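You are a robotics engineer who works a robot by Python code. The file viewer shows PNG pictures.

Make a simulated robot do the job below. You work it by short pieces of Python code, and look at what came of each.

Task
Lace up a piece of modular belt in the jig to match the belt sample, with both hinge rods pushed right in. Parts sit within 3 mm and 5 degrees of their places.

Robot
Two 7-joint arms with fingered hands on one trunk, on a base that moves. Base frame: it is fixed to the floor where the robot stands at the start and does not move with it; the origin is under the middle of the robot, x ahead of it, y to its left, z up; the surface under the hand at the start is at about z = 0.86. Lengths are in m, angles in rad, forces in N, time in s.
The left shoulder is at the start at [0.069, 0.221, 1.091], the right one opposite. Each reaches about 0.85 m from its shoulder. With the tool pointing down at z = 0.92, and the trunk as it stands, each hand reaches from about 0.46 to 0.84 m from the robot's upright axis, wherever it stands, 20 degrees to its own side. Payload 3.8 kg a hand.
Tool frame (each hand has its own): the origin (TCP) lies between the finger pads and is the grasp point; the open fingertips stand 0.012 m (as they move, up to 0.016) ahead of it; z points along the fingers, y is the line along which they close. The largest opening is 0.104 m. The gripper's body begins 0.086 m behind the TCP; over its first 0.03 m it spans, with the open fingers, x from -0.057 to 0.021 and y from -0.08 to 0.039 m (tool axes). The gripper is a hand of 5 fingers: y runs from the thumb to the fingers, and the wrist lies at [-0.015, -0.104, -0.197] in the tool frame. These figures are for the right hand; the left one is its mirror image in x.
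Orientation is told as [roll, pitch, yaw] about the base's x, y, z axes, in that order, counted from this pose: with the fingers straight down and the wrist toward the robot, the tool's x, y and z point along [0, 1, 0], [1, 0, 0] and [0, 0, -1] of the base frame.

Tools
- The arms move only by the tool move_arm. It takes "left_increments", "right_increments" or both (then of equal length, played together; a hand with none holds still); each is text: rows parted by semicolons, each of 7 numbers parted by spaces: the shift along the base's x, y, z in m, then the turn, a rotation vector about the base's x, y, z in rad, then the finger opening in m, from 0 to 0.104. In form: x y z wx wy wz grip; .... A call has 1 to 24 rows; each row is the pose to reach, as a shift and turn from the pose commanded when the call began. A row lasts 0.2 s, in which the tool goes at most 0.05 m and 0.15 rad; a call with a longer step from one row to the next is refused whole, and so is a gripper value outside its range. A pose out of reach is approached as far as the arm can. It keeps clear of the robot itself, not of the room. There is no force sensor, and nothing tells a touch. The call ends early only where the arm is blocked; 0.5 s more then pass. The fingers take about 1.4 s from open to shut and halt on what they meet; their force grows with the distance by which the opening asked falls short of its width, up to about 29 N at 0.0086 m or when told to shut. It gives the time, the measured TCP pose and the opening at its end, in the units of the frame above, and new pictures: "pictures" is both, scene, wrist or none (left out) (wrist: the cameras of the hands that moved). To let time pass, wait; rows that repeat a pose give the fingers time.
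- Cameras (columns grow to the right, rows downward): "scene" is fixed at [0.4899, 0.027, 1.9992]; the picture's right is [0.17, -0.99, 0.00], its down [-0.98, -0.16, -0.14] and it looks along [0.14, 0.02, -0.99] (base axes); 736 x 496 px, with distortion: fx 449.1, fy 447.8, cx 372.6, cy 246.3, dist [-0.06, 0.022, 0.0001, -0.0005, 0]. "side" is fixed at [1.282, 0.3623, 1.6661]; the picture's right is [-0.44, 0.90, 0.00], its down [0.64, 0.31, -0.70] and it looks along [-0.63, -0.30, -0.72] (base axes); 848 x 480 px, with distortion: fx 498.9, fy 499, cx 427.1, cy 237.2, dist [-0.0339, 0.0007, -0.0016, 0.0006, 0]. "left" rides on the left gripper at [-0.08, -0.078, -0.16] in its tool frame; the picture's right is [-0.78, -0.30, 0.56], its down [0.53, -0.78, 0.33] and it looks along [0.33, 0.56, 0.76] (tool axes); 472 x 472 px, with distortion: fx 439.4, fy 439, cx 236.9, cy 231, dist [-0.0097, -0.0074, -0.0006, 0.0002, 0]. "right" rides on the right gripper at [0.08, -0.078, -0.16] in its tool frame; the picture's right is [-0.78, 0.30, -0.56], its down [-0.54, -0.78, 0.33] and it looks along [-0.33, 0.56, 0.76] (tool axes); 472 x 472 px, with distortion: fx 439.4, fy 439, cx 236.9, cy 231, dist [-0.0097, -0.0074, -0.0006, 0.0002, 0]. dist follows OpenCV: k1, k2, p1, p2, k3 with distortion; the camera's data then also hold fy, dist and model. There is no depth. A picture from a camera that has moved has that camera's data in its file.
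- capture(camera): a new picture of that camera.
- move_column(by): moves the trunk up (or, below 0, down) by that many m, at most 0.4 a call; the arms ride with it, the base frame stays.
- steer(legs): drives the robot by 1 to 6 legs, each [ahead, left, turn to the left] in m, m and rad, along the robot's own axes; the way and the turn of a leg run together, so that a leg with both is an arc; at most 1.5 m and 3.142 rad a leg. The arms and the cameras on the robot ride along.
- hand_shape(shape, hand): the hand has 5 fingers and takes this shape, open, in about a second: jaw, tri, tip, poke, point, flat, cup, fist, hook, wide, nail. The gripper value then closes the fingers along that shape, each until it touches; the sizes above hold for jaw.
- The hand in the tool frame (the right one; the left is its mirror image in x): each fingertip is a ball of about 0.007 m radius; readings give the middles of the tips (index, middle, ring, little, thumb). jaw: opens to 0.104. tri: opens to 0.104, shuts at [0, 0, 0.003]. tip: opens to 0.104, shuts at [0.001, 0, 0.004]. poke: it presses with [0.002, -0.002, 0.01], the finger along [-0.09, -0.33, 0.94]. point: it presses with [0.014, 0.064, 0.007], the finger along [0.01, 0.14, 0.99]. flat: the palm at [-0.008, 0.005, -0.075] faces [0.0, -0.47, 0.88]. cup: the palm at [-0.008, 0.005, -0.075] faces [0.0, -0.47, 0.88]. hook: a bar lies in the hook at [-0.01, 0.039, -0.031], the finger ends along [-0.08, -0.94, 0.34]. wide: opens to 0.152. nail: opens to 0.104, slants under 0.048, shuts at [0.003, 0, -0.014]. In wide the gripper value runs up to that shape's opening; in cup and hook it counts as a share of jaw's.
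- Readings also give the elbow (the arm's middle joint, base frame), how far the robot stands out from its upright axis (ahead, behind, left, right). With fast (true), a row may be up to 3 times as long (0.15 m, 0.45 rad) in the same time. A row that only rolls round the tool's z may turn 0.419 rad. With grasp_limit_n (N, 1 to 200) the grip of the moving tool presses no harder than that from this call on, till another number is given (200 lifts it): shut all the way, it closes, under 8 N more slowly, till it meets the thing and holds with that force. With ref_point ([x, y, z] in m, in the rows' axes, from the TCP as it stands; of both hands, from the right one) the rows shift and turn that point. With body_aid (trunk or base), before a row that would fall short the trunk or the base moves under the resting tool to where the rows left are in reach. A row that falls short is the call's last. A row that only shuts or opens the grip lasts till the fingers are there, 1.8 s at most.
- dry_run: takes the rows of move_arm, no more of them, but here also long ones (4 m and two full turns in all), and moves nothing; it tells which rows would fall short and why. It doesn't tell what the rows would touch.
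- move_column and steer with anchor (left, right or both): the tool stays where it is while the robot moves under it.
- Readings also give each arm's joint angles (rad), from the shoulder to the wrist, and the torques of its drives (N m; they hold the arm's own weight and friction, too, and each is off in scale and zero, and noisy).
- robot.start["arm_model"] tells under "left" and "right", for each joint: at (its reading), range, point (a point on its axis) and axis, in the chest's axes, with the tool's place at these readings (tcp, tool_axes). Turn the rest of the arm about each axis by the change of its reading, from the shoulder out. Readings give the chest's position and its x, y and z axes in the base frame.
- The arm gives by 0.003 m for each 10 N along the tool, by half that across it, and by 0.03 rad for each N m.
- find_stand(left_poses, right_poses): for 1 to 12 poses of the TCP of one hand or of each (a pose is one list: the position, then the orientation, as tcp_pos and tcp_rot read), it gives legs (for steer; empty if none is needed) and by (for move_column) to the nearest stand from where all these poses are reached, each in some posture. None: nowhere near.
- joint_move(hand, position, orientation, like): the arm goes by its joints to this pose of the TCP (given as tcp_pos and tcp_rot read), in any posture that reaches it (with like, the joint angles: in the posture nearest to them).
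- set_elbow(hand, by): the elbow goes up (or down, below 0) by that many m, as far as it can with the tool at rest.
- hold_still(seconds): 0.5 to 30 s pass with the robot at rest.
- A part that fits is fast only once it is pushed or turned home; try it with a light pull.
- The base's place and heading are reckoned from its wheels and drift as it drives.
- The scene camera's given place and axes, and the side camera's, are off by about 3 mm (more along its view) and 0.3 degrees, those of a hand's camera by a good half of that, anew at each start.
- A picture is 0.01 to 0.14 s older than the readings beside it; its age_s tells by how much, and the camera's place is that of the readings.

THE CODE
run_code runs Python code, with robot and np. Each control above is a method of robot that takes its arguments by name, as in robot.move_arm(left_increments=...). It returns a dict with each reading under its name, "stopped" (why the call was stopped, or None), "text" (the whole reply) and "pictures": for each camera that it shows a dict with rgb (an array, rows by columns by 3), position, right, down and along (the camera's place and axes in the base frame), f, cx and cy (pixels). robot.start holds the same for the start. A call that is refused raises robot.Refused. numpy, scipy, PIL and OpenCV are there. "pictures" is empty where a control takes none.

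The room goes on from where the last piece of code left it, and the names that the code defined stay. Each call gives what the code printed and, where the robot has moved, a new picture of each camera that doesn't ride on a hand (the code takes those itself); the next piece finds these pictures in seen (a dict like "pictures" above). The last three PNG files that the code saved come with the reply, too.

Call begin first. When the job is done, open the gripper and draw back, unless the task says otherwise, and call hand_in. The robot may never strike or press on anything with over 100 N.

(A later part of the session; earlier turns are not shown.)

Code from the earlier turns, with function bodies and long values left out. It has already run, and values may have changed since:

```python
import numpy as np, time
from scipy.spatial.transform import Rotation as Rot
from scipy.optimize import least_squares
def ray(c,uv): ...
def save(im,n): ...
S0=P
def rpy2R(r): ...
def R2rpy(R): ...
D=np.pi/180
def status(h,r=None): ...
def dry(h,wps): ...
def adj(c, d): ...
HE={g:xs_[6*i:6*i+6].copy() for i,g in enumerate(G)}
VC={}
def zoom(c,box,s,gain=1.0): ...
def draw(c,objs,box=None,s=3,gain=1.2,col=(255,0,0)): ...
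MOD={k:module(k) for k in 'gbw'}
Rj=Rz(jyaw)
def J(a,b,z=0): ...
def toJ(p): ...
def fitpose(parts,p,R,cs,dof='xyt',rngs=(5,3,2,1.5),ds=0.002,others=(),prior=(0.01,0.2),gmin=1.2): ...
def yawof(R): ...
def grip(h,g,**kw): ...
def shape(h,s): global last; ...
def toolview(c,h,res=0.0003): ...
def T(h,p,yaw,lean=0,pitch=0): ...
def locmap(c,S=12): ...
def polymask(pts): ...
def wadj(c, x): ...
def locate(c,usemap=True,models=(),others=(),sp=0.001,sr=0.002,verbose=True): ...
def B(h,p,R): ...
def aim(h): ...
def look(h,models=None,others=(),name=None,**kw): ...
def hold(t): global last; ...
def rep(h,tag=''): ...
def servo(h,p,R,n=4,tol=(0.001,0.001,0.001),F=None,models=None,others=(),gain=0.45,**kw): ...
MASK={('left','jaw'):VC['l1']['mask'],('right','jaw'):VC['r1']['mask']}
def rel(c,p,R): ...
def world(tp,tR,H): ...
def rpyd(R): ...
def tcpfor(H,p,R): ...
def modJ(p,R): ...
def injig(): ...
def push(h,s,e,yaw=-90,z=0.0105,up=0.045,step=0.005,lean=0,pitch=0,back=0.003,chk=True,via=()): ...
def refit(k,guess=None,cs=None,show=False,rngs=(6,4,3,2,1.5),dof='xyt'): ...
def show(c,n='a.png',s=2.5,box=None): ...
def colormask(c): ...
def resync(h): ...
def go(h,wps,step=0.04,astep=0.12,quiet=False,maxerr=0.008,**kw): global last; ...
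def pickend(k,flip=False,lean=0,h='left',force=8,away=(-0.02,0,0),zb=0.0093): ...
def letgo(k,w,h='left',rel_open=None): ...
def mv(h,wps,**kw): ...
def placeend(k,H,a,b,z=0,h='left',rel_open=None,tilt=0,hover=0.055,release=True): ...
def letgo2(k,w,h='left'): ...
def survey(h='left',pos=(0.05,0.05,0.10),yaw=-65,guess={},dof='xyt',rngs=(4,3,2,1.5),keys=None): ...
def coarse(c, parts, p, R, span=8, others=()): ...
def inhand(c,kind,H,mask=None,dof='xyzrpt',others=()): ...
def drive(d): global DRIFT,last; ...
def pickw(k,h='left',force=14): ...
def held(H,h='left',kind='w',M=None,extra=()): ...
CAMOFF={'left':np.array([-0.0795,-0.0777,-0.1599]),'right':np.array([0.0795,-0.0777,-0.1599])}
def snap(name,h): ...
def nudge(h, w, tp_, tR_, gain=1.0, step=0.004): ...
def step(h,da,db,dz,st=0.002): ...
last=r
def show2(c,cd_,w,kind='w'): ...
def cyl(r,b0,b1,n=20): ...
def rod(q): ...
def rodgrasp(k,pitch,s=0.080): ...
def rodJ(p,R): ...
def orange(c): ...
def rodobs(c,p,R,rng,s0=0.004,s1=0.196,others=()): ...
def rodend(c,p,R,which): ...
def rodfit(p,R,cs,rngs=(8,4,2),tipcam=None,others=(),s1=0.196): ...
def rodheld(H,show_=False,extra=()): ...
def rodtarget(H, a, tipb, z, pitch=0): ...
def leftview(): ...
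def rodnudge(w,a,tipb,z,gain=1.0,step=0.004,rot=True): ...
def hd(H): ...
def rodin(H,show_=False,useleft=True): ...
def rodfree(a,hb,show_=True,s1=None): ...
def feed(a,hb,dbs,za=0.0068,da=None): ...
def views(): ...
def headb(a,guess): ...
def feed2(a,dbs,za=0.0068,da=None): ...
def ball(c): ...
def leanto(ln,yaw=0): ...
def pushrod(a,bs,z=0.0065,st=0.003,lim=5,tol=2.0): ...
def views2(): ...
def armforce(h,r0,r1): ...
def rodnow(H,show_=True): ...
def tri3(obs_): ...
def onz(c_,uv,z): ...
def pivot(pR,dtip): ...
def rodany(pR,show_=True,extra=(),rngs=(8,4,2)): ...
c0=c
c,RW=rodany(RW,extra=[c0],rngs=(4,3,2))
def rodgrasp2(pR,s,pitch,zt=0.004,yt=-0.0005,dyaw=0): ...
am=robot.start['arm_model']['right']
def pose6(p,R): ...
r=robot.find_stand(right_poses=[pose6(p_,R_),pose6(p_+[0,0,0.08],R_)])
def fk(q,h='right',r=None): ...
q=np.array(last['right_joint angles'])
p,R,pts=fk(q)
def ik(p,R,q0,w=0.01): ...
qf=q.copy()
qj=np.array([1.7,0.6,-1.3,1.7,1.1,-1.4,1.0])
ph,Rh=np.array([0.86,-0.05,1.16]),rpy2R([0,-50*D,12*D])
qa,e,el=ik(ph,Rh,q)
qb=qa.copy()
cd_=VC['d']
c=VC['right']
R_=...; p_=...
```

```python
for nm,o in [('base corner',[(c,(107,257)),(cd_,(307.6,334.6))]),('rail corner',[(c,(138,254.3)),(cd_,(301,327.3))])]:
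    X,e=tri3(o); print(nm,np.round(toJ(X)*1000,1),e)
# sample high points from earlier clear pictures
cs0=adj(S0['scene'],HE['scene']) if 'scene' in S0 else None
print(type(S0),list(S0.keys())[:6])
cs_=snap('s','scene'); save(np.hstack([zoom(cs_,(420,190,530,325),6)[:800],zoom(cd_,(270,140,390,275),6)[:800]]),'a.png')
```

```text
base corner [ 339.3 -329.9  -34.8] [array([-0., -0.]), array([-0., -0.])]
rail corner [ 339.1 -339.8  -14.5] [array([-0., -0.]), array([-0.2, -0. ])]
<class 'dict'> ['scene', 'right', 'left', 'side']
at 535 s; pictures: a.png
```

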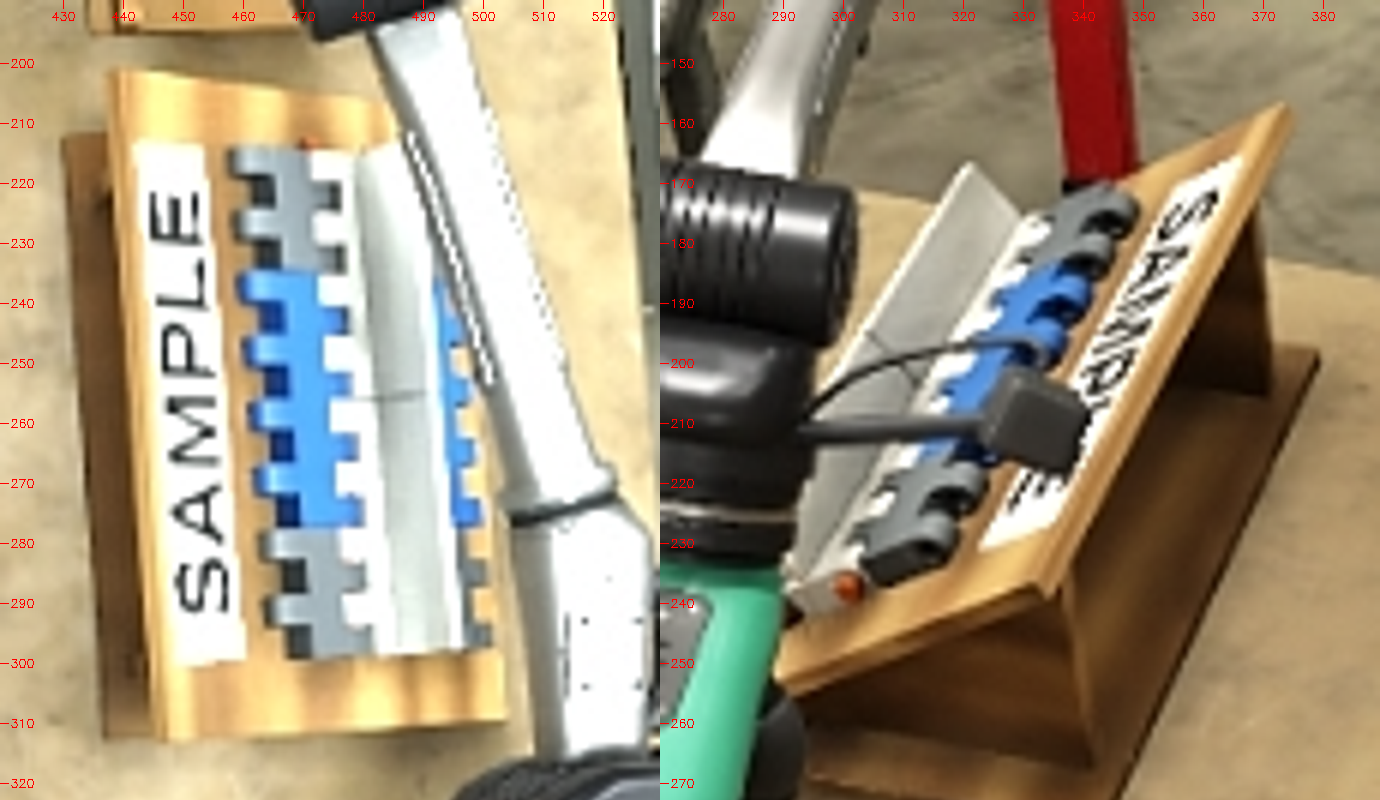

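```python
PT={}
for nm,o in [('flight near top',[(cs_,(496.5,297.5)),(cd_,(320.7,166.7))]),('stand top far',[(cs_,(439.5,201)),(cd_,(333,237))]),('stand top near',[(cs_,(447,312.5)),(cd_,(373,156.3))]),('grey top far',[(cs_,(460,214)),(cd_,(315,227))])]:
    X,e=tri3(o); PT[nm]=X; print(nm,np.round(X,3),np.round(toJ(X)*1000,0),e)
for pt in (-12,-15):
    p_,R_=rodgrasp2(RW,0.095,pt,dyaw=1.5); qq,e,el=ik(p_,R_,qf); print(pt,qq,e,np.round(fk(qq)[2][3:],3).tolist(),'cam',np.round(p_+R_@CAMOFF['right'],3),'wrist',np.round(p_+R_@[-0.015,-0.104,-0.197],3))
```

```text
flight near top [ 0.568 -0.257  0.96 ] [ -33. -444.   61.] [array([-0.3,  0.1]), array([-0.2, -0. ])]
stand top far [ 0.765 -0.089  0.986] [ 194. -320.   87.] [array([-0.6,  0.2]), array([-0.5, -0.1])]
stand top near [ 0.515 -0.146  0.99 ] [ -62. -324.   91.] [array([ 0.6, -0.2]), array([0.4, 0. ])]
grey top far [ 0.747 -0.144  0.973] [ 165. -370.   74.] [array([ 0.1, -0. ]), array([0.1, 0. ])]
-12 [ 1.63  0.16 -1.01  0.23  1.66 -0.91 -0.71] 0.0049 [[0.485, -0.244, 1.072], [0.59, -0.266, 1.054], [0.813, -0.259, 1.05], [0.846, -0.232, 1.015]] cam [ 0.789 -0.157  1.032] wrist [ 0.815 -0.257  1.049]
-15 [ 1.55  0.28 -1.03  0.48  1.65 -0.85 -0.6 ] 0.0005 [[0.477, -0.278, 1.049], [0.585, -0.29, 1.036], [0.806, -0.261, 1.041], [0.84, -0.233, 1.008]] cam [ 0.783 -0.16   1.026] wrist [ 0.807 -0.261  1.041]
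at 535 s; pictures: none, as the robot has not moved
```

```python
qa=np.array([1.9,0.4,-1.4,1.1,-1.9,0.6,-2.65]); pa_,Ra_,pts=fk(qa); print(np.round(pa_,3),np.round(R2rpy(Ra_)/D,1),np.round(pts[3],3))
qb=qa.copy(); qb[4]+=np.pi; qb[5]*=-1; qb[6]+=np.pi
print([np.round(fk(qa+(qb-qa)*t)[0],3).tolist() for t in np.linspace(0,1,7)])
pa,Ra=aim('right')
print(dry('right',[(pa+[0,0,0.10],None,None),(pa_,Ra_,None)]).split('\n')[0])
```

```text
[ 0.896 -0.011  1.12 ] [  9.8 -34.3  21. ] [ 0.471 -0.309  1.138]
[[0.896, -0.011, 1.12], [0.86, 0.056, 1.19], [0.862, 0.048, 1.275], [0.901, -0.007, 1.306], [0.939, -0.054, 1.263], [0.94, -0.054, 1.182], [0.896, -0.01, 1.12]]
every row is in reach
at 535 s; pictures: scene, side
```

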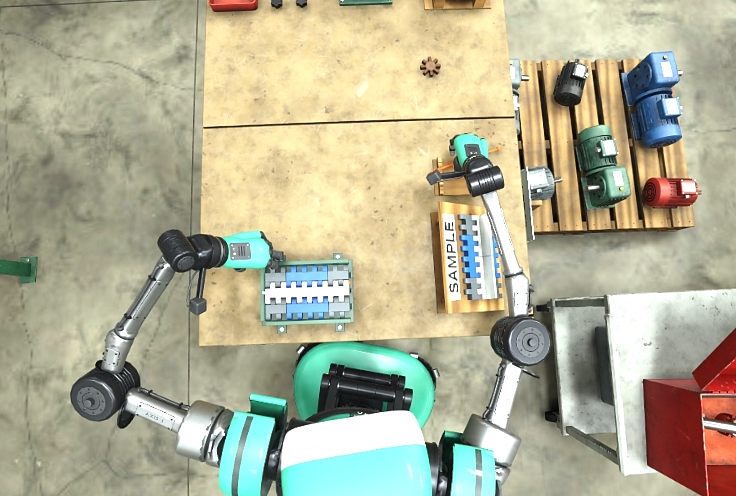

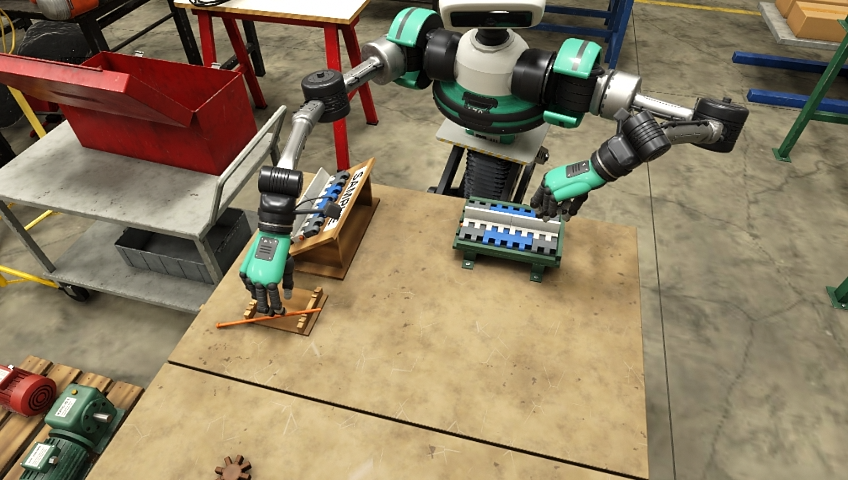

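```python
mv('right',[(pa+[0,0,0.10],None,None),(pa_,Ra_,None)])
q=np.array(last['right_joint angles']); qb=q.copy(); qb[4]+=np.pi; qb[5]*=-1; qb[6]+=np.pi
print([np.round(fk(q+(qb-q)*t)[0],3).tolist() for t in np.linspace(0,1,7)])
try:
    r=robot.joint_move(hand='right',position=last['right_tcp_pos'],orientation=last['right_tcp_rot'],like=[float(x) for x in qb]); last=r
    print(r['stopped']); resync('right'); status('right'); print(last['right_elbow'],last['chest position'])
except robot.Refused as e: print('refused',e)
```

```text
right p [ 0.8937 -0.01    1.1214] rpy° [  9.7 -34.1  21.3] err mm [-1.  -0.   1.5] ° [-0.07  0.01  0.13] open 0.0224 q [1.838, 0.387, -1.281, 1.105, -1.963, 0.658, -2.688] t 537.1
[[0.893, -0.009, 1.121], [0.855, 0.059, 1.196], [0.855, 0.05, 1.286], [0.895, -0.01, 1.32], [0.937, -0.058, 1.274], [0.94, -0.056, 1.188], [0.893, -0.009, 1.121]]
None
right p [ 0.8938 -0.0101  1.1213] rpy° [  9.5 -34.1  21.4] err mm [0. 0. 0.] ° [0. 0. 0.] open 0.0224 q [1.801, 0.375, -1.206, 1.107, 1.133, -0.689, 0.429] t 541.2
[0.476, -0.3021, 1.1127] [0.1568, 0.0012, 1.1033]
at 541 s; pictures: scene, side
```

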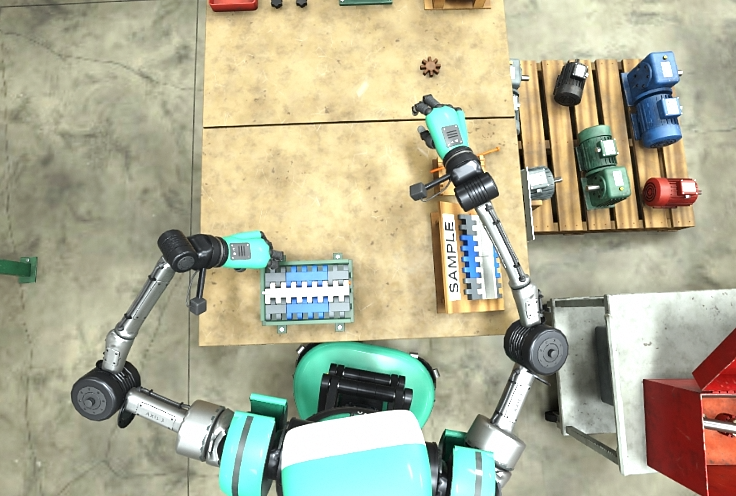

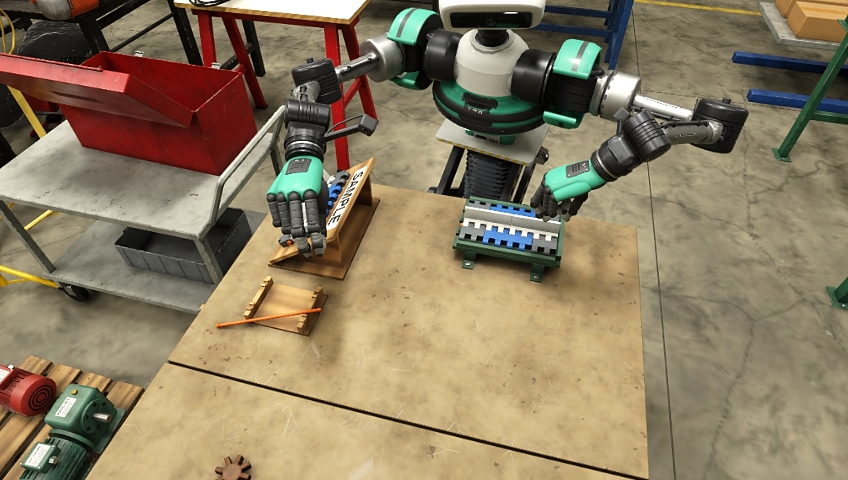

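```python
cdF=snap('d','side'); csF=snap('s','scene')
for pt in (-12,-15,-18):
    p_,R_=rodgrasp2(RW,0.097,pt,dyaw=1.5); print(pt,dry('right',[(p_+[0,0,0.10],R_,None),(p_+[0,0,0.04],R_,None),(p_,R_,None)]).split('\n')[0][:250])
p_,R_=rodgrasp2(RW,0.097,-15,dyaw=1.5)
mv('right',[(p_+[0,0,0.08],R_,0.018)]); print(last['right_elbow'])
c,RW=rodany(RW,extra=[c0,cdF,csF],rngs=(4,3,2)); c1=c; print(np.round(c['corr']*1000,1),np.round((c['tp']-p_)*1000,1))
```

```text
-12 right hand would fall short: row 3 (row 3: the arm is stretched; short by 0.01 m and 0.0 rad; another posture of the arm reaches the last pose; with body_aid the robot looks for a place from which the rows are in reach)
-15 every row is in reach
-18 every row is in reach
right p [ 0.9139 -0.1474  0.9628] rpy° [  8.5 -15.2  30.9] err mm [ 0.7 -0.4  1. ] ° [ 0.09 -0.16 -0.15] open 0.0183 q [1.669, 0.314, -1.038, 0.546, 1.606, -0.951, -0.478] t 543.1
[0.4783, -0.287, 1.0807]
tip [ 296.3 -315.7   -7.3] head [ 363.6 -503.7  -36.7] yaw 19.72 rise 8.38 ([61, 68, 9, 30, 86, 8], 0.24, None) tcp [ 327.5 -406.8   63.6]
   inhand dir° [1.61 0.31] axis [  0.  -20.8  81.5] tip x 85.0 hand rpy [  8.56 -15.27  30.9 ] cmd [  8.54 -15.05  31.03]
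[ 0.6 -0.4 -0.8  0.4 -0.8 -1.3] [-0.7  0.  80.5]
at 543 s; pictures: scene, side, a.png
```

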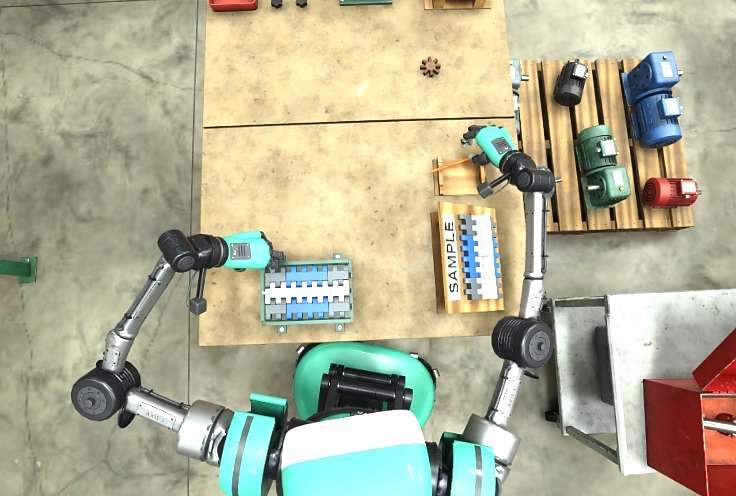

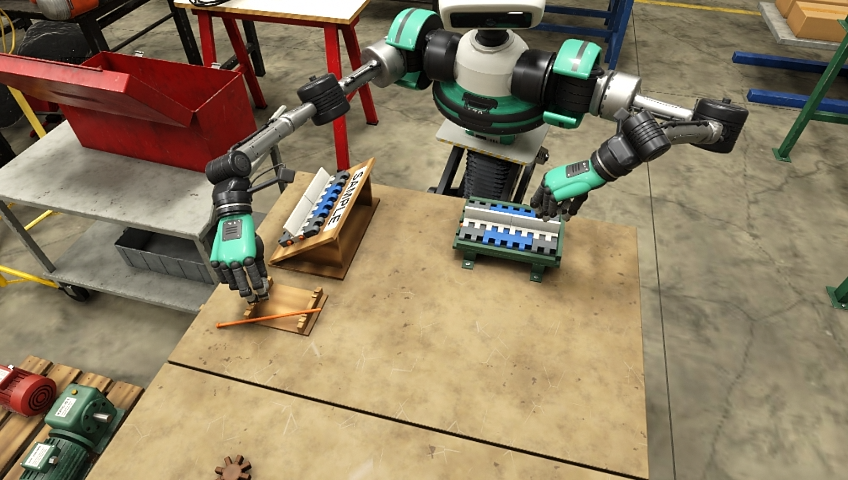

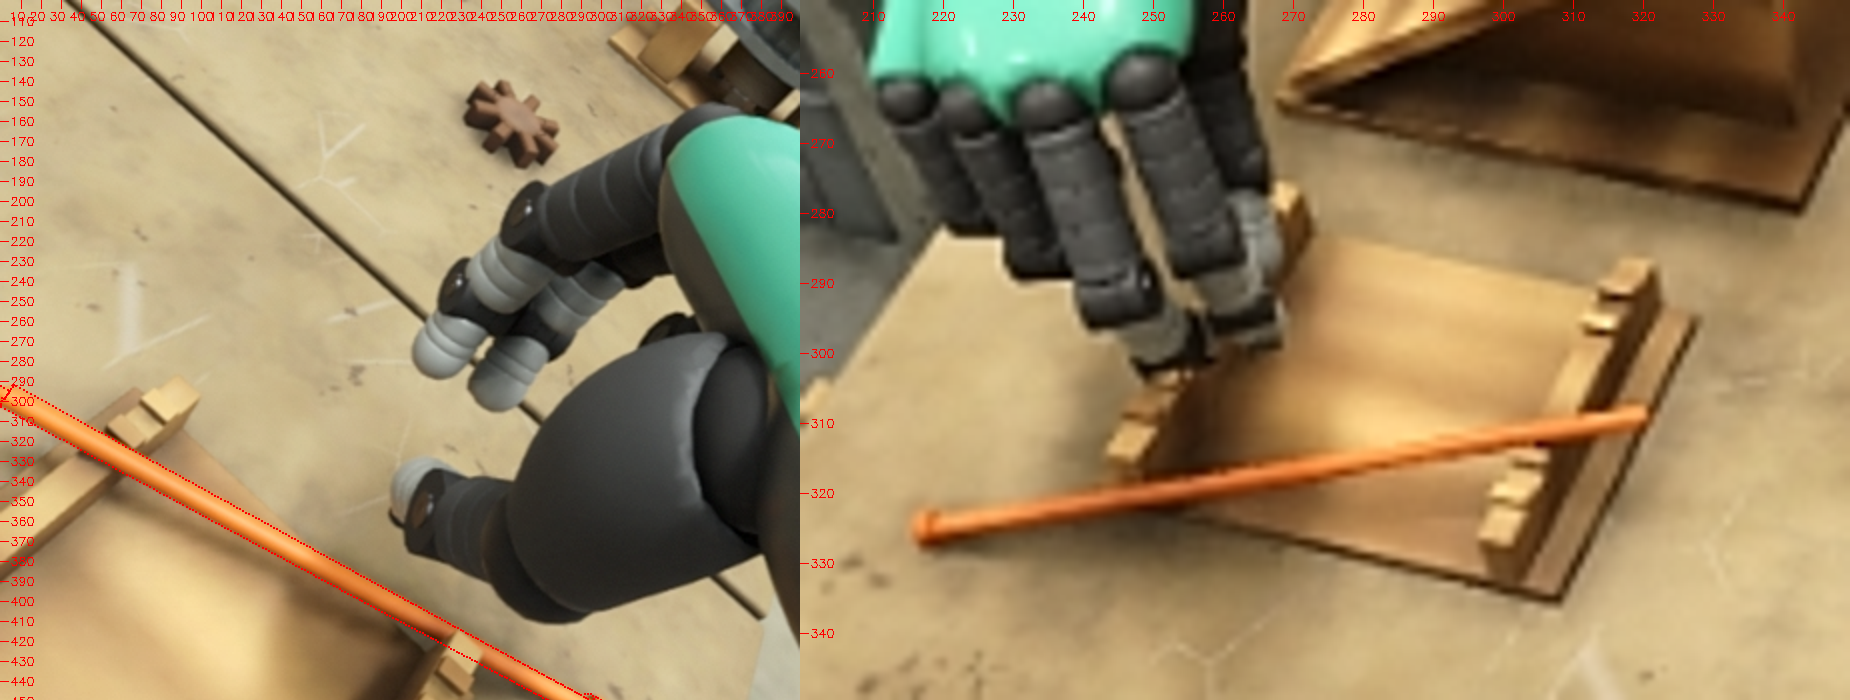

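```python
p_,R_=rodgrasp2(RW,0.097,-15,dyaw=1.5,zt=0.0041)
Ft=R_
c=servo('right',p_-R_[:,2]*0.03,R_,n=3,F=Ft,models=[(MOD['r'],)+RW],step=0.02); print(last['right_elbow'])
c2=look('right',models=[]); c2['mask']=MASK['right','tri']
c=servo('right',p_,R_,n=5,F=Ft,tol=(0.002,0.0008,0.0005),models=[(MOD['r'],)+RW],step=0.008); print(last['right_elbow'])
hd(rel(c,*RW))
c,RW2=rodany(RW,extra=[c0,c1,c2,cdF],rngs=(3,2))
```

```text
servo right err mm [0.63 0.83 1.69] ° [-0.33  0.36 -0.03] corr [-0.9  0.1 -0.8]
 servo right err mm [ 0.04  0.51 -1.99] ° [-0.06 -0.23  0.39] corr [-0.  -1.  -0.8]
 servo right err mm [-0.27  0.08  0.88] ° [-0.16 -0.08 -0.09] corr [-0.6  0.1 -0.6]
[0.4726, -0.3001, 1.0586]
 servo right err mm [-0.03  0.96 -1.28] ° [ 0.33 -0.12 -0.13] corr [ 1.  -0.3 -1. ]
 servo right err mm [-0.45  0.41  0.06] ° [-0.12 -0.06 -0.04] corr [-0.3 -0.5 -1. ]
[0.4795, -0.2767, 1.0544]
   inhand dir° [ 1.54 -0.06] axis [ 0.  -0.9  4. ] tip x 97.4 hand rpy [  8.21 -15.18  30.85] cmd [  8.24 -15.04  30.93]
tip [ 296.3 -315.8   -7. ] head [ 363.6 -503.7  -36.5] yaw 19.70 rise 8.40 ([55, 63, 6, 31, 60, 41, 86], 0.26, None) tcp [ 328.7 -407.8  -16.3]
   inhand dir° [ 1.7  -0.07] axis [ 0.  -0.8  5. ] tip x 97.8 hand rpy [  8.17 -14.99  31.02] cmd [  8.24 -15.04  30.93]
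at 547 s; pictures: scene, side, a.png
```

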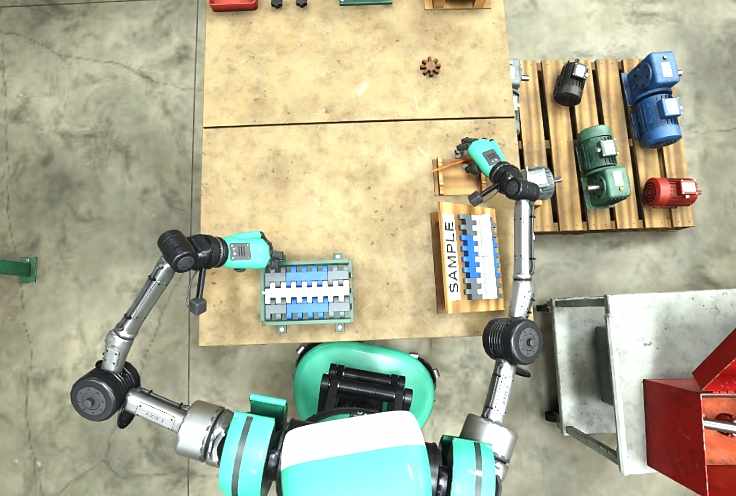

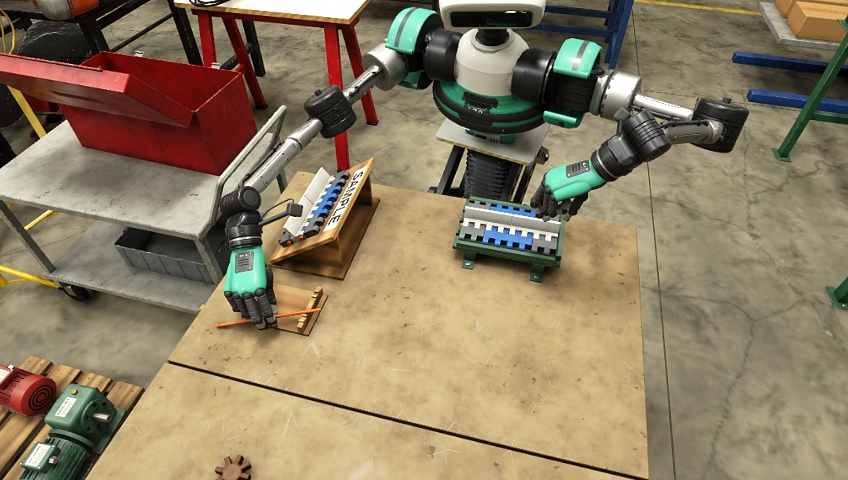

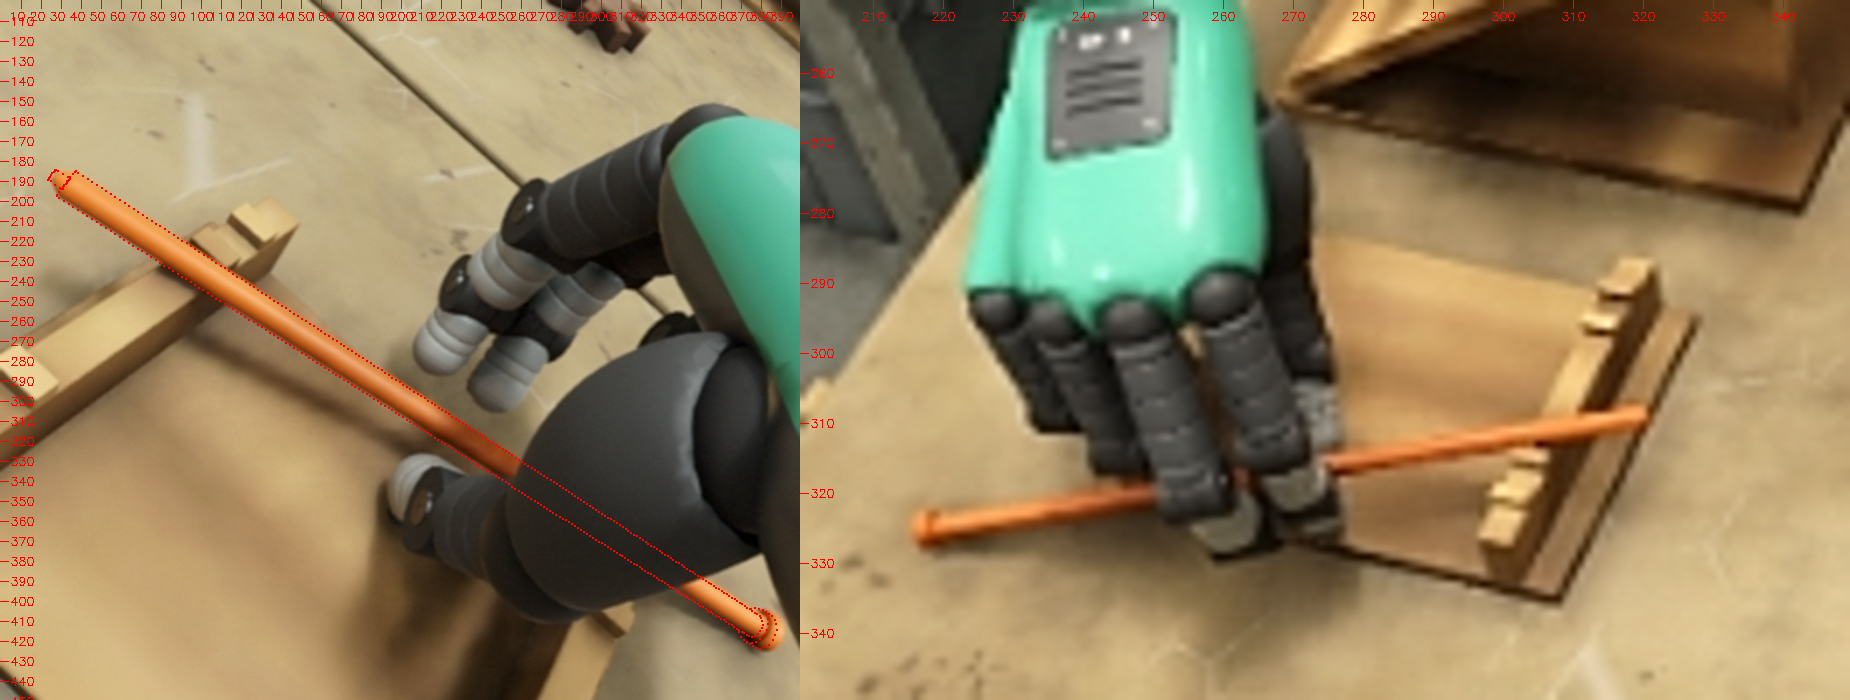

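```python
H=rel(c,*RW2)
r=grip('right',0.0,grasp_limit_n=5); c,H=rodnow(H,False)
hold(2); c,H=rodnow(H)
```

```text
tip [ 293.8 -317.8   -3.5] head [ 369.  -501.7  -38.7] yaw 22.24 rise 10.06 ([51, 63], 0.27, None) 0.0026 [[9.9, 7.7, 3.8], [-8.9, 7.4, 3.8], [0.1, -7.8, 3.1]]
   inhand dir° [-0.27 -2.31] axis [0.  0.4 2.9] tip x 97.6 hand rpy [  8.19 -15.    31.03] cmd [  8.24 -15.04  30.93]
tip [ 296.4 -320.2   10.6] head [ 370.2 -502.3  -35.8] yaw 22.06 rise 13.29 ([47, 63], 0.22, np.float64(-0.5)) 0.0008 [[8.0, 6.3, 3.2], [-9.2, 4.8, 2.0], [0.9, -4.7, 1.8]]
   inhand dir° [ 0.72 -5.4 ] axis [ 0.   4.  -5.3] tip x 96.3 hand rpy [  8.17 -15.01  31.  ] cmd [  8.24 -15.04  30.93]
at 550 s; pictures: scene, side, a.png
```

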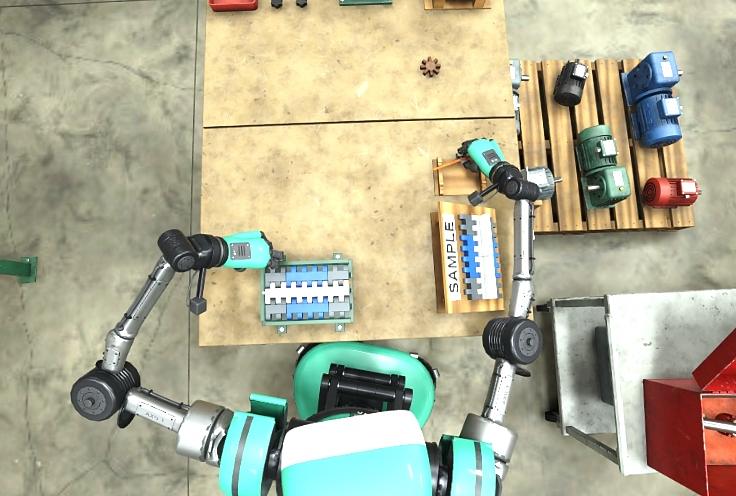

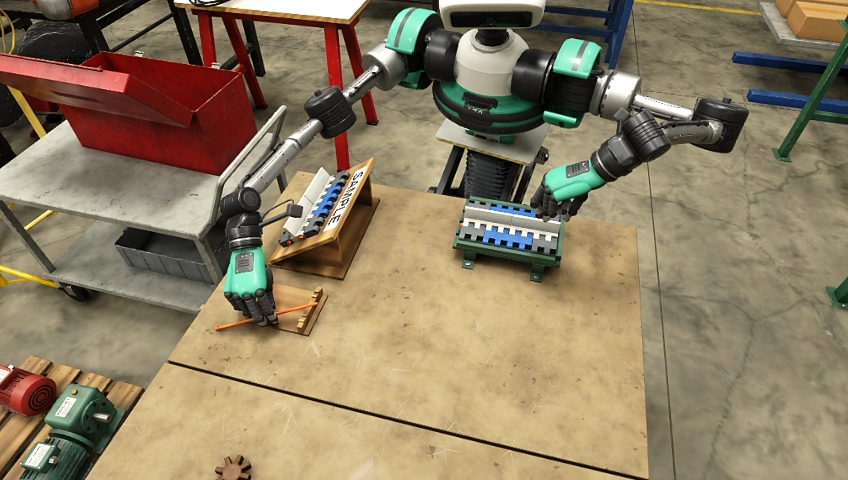

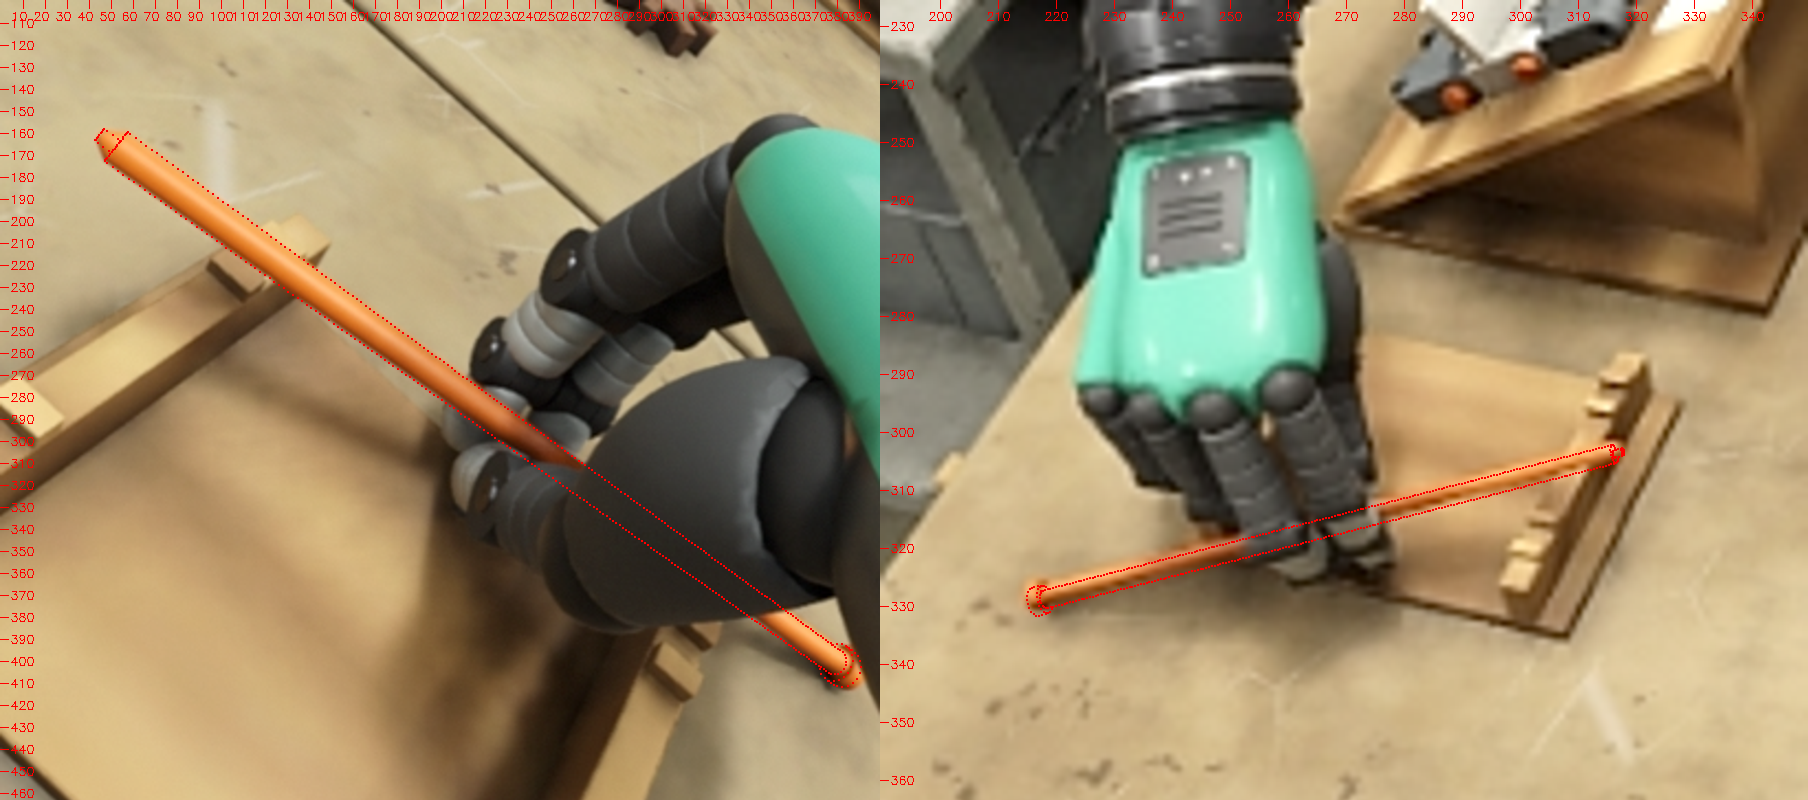

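```python
go('right',[(None,None,0.0035),(None,None,0.0035),(None,None,0.007),(None,None,0.007),(None,None,0.0105),(None,None,0.014),(None,None,0.018)],quiet=True)
c,RW=rodany(RW,rngs=(8,4,2),show_=False); c0=c
pa,Ra=aim('right'); mv('right',[(pa-Ra[:,2]*0.03,None,None,0.01),(pa-Ra[:,2]*0.03+[0,0,0.09],None,None)],quiet=True)
c,RW=rodany(RW,extra=[c0],rngs=(4,3,2)); c1=c
cl=VC['left']; print(np.round(toJ(cl['position']),3),np.round(Rj.T@cl['along'],2))
```

```text
tip [ 294.5 -316.5   -7.5] head [ 369.4 -501.8  -35.4] yaw 22.02 rise 7.95 ([52, 61, 7], 0.27, None) tcp [ 329.5 -407.2  -16.8]
   inhand dir° [-0.62 -0.23] axis [0.  0.3 4.5] tip x 97.5 hand rpy [  8.18 -15.1   31.02] cmd [  8.24 -15.04  30.93]
tip [ 294.6 -316.5   -7.6] head [ 368.9 -502.   -35.5] yaw 21.81 rise 7.94 ([59, 77, 7, 52], 0.31, None) tcp [ 318.9 -416.3  102.4]
   inhand dir° [-0.51 -0.14] axis [  0.  -18.3 122.5] tip x 85.7 hand rpy [  8.22 -14.99  30.94] cmd [  8.24 -15.04  30.93]
[-0.026  0.155  0.281] [ 0.38 -0.52 -0.77]
at 554 s; pictures: scene, side, a.png
```

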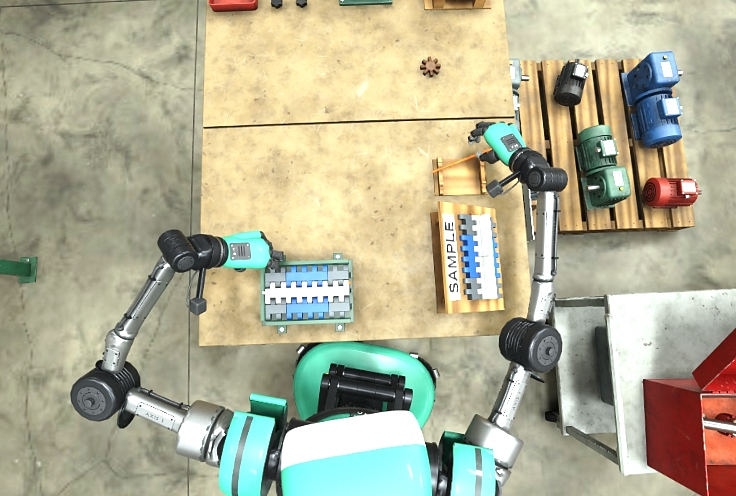

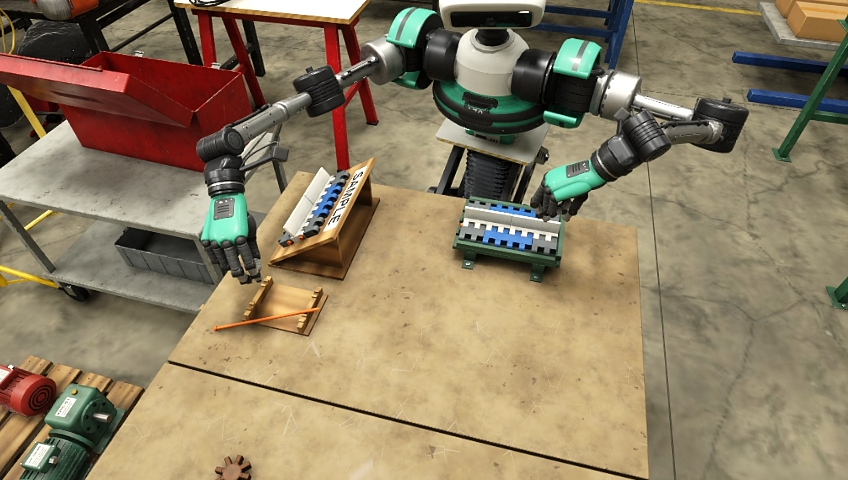

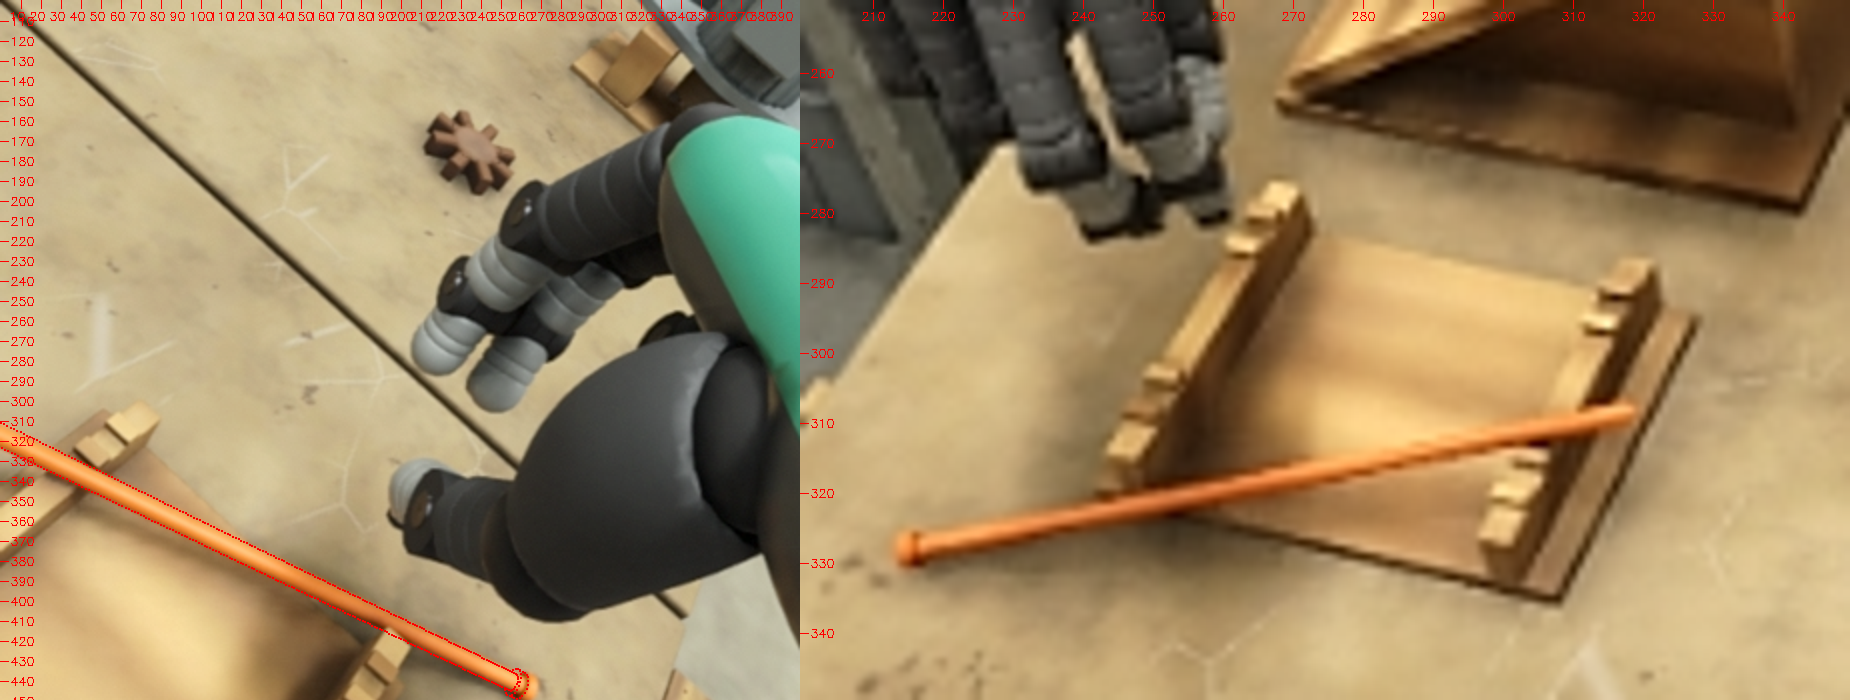

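```python
pl,Rl=aim('left'); LP0=(pl.copy(),Rl.copy())
pl2=J(0.24,0.12,0.21)
cam=pl2+Rl@CAMOFF['left']; dray=ray(VC['left'],(375,130))[0]; pr=cam+dray*0.25
x=-dray; y=Rj[:,0]-x*(x@Rj[:,0]); y/=np.linalg.norm(y); Rr=np.c_[x,y,np.cross(x,y)]
print(np.round(toJ(pr),3),np.round(R2rpy(Rr)/D,1),np.round(Rr.T@(pl2-pr),3))
print(dry('left',[(pl+[0,0,0.09],None,None),(pl2,Rl,None)]).split('\n')[0])
pa,Ra=aim('right')
print(dry('right',[(pa+[0,0,0.06],None,None),(pr+Rj@[0,-0.1,0.02],Rr,None),(pr,Rr,None)]).split('\n')[0])
print(ik(pr,Rr,np.array(last['right_joint angles'])))
```

```text
[0.159 0.042 0.169] [53.6 -0.8 12.4] [0.078 0.083 0.038]
every row is in reach
every row is in reach
(array([ 1.39, -0.03, -0.92,  1.49,  0.85, -1.07,  1.34]), np.float64(0.0005), array([ 0.471, -0.189,  1.007]))
at 554 s; pictures: scene, side
```

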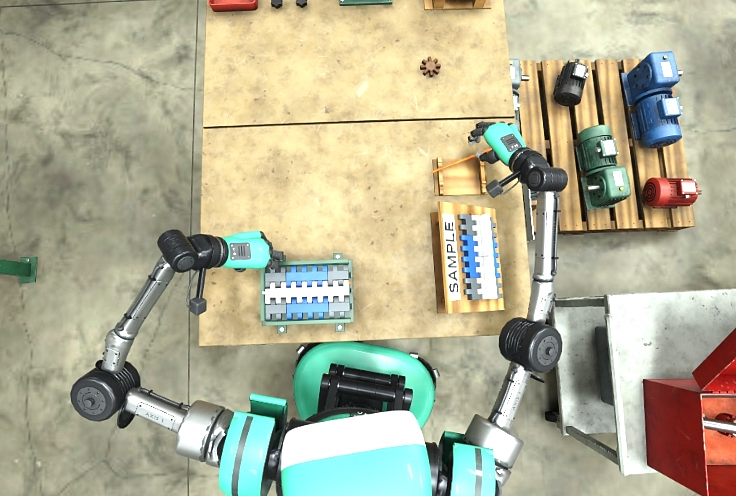

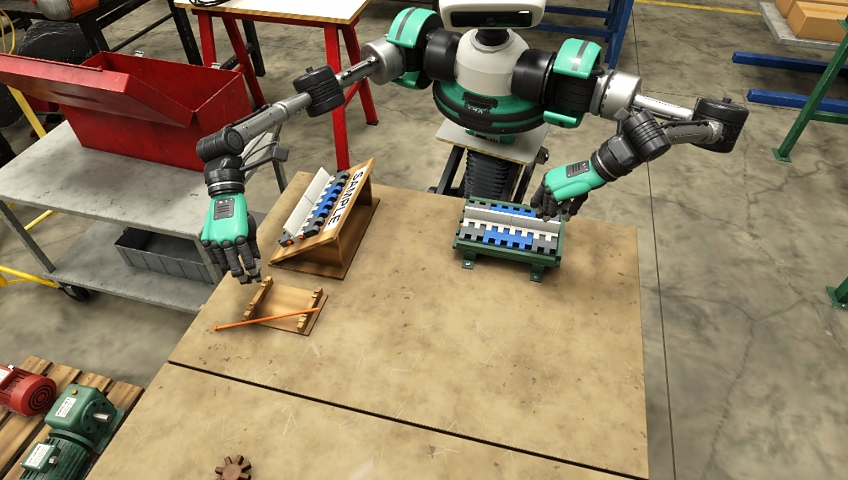

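```python
pl2=J(0.24,0.14,0.37)
cam=pl2+Rl@CAMOFF['left']; dray=ray(VC['left'],(385,120))[0]; pr=cam+dray*0.27
x=-dray; y=Rj[:,0]-x*(x@Rj[:,0]); y/=np.linalg.norm(y); Rr=np.c_[x,y,np.cross(x,y)]
print(np.round(toJ(pr),3),np.round(R2rpy(Rr)/D,1),np.round(Rr.T@(pl2-pr),3)); print(ik(pr,Rr,np.array(last['right_joint angles'])))
print(dry('left',[(pl+[0,0,0.09],None,None),(pl2,Rl,None)]).split('\n')[0])
mv('left',[(pl+[0,0,0.09],None,None),(pl2,Rl,None)]); print(last['left_elbow'])
Rm=Rj@rpy2R([20*D,-10*D,5*D])
mv('right',[(pa+[-0.03,0.03,0.08],None,None),(J(0.2,-0.2,0.32),Rm,0.006)]); print(last['right_elbow'])
assert last['right_elbow'][2]>1.09
mv('right',[(pr+Rj@[0,-0.08,0.0],Rr,None)]); print(last['right_elbow'])
assert last['right_elbow'][2]>1.07
mv('right',[(pr,Rr,None)]); print(last['right_elbow'])
cl=snap('left','left'); save(zoom(cl,(0,0,472,472),2),'a.png')
```

```text
[0.152 0.049 0.314] [53.2  0.4 11.5] [0.101 0.087 0.039]
(array([ 1.88, -0.05, -1.  ,  1.26,  1.21, -1.11,  1.43]), np.float64(0.0004), array([ 0.481, -0.182,  1.144]))
left hand would fall short: row 2 (row 2: joint 6 at its end (1 is at the shoulder); short by 0.057 m and 0.0 rad; the last pose is in reach with the trunk moved by 0.25 m; with body_aid the robot looks for a place from which the rows are in reach)
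NOTE ['left hand out of reach, approached as far as the arm can: row 9 (row 9: joint 6 at its end (1 is at the shoulder); short by 0.017 m and 0.0 rad)']
STOPPED/SHORT None
left p [0.6777 0.3471 1.2355] rpy° [ -0.2  -0.2 -73.1] err mm [-38.3 -23.  -33. ] ° [-0.27  0.1   0.09] open 0.0236 q [2.391, 0.609, -1.518, 0.428, 2.126, -2.018, -1.108] t 556.4
Traceback (most recent call last):
  File "code128", line 6, in <module>
    mv('left',[(pl+[0,0,0.09],None,None),(pl2,Rl,None)]); print(last['left_elbow'])
    ~~^^^^^^^^^^^^^^^^^^^^^^^^^^^^^^^^^^^^^^^^^^^^^^^^^^
  File "code48", line 6, in mv
    return go(h,[B(h,w[0],w[1])+tuple(w[2:]) for w in wps],**kw)
  File "code39", line 12, in go
    print('STOPPED/SHORT',r['stopped']); status(h); resync(h); raise RuntimeError('stopped')
                                                               ^^^^^^^^^^^^^^^^^^^^^^^^^^^^^
RuntimeError: stopped
at 556 s; pictures: scene, side
```

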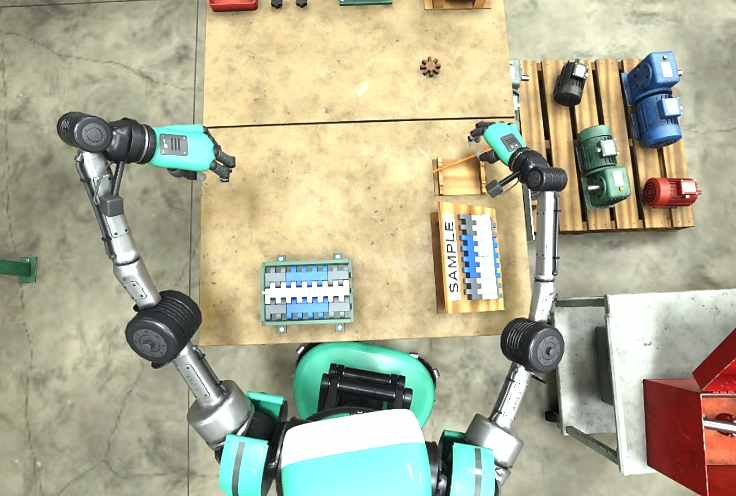

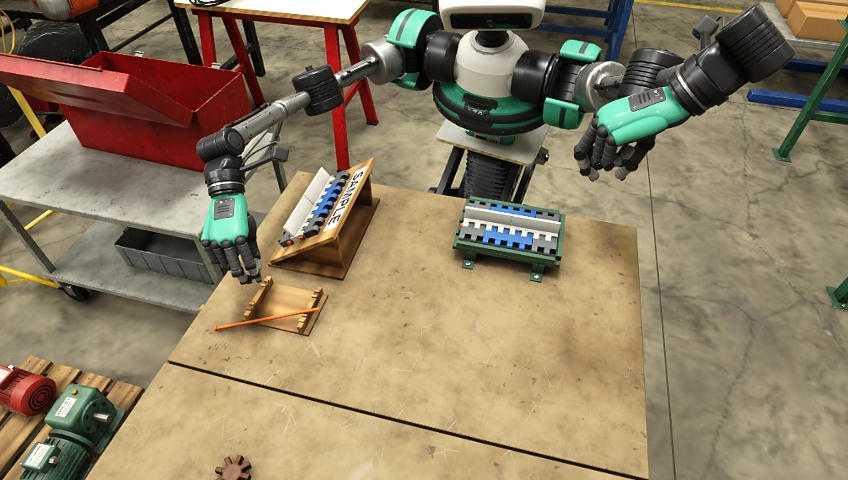

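```python
Rl2=rpy2R([0,-35*D,-73*D]); pl2=J(0.22,0.16,0.24)
print(dry('left',[(pl2,Rl2,None)]).split('\n')[0])
cl=snap('left','left'); dloc=cl['tR'].T@ray(cl,(385,120))[0]
cam=pl2+Rl2@CAMOFF['left']; dray=Rl2@dloc; pr=cam+dray*0.27
x=-dray; y=Rj[:,0]-x*(x@Rj[:,0]); y/=np.linalg.norm(y); Rr=np.c_[x,y,np.cross(x,y)]
print(np.round(toJ(pr),3),np.round(R2rpy(Rr)/D,1),np.round(Rr.T@(pl2-pr),3)); print(ik(pr,Rr,np.array(last['right_joint angles'])))
print(dry('right',[(pa+[-0.03,0.03,0.08],None,None),(pr+Rj@[0,-0.12,0.0],Rr,None),(pr,Rr,None)]).split('\n')[0])
```

```text
every row is in reach
[0.134 0.051 0.243] [18.1 -0.5 13.2] [0.101 0.089 0.036]
(array([ 2.15, -0.22, -1.28,  1.05,  1.34, -1.37,  1.2 ]), np.float64(0.0003), array([ 0.452, -0.129,  1.205]))
every row is in reach
at 556 s; pictures: scene, side
```

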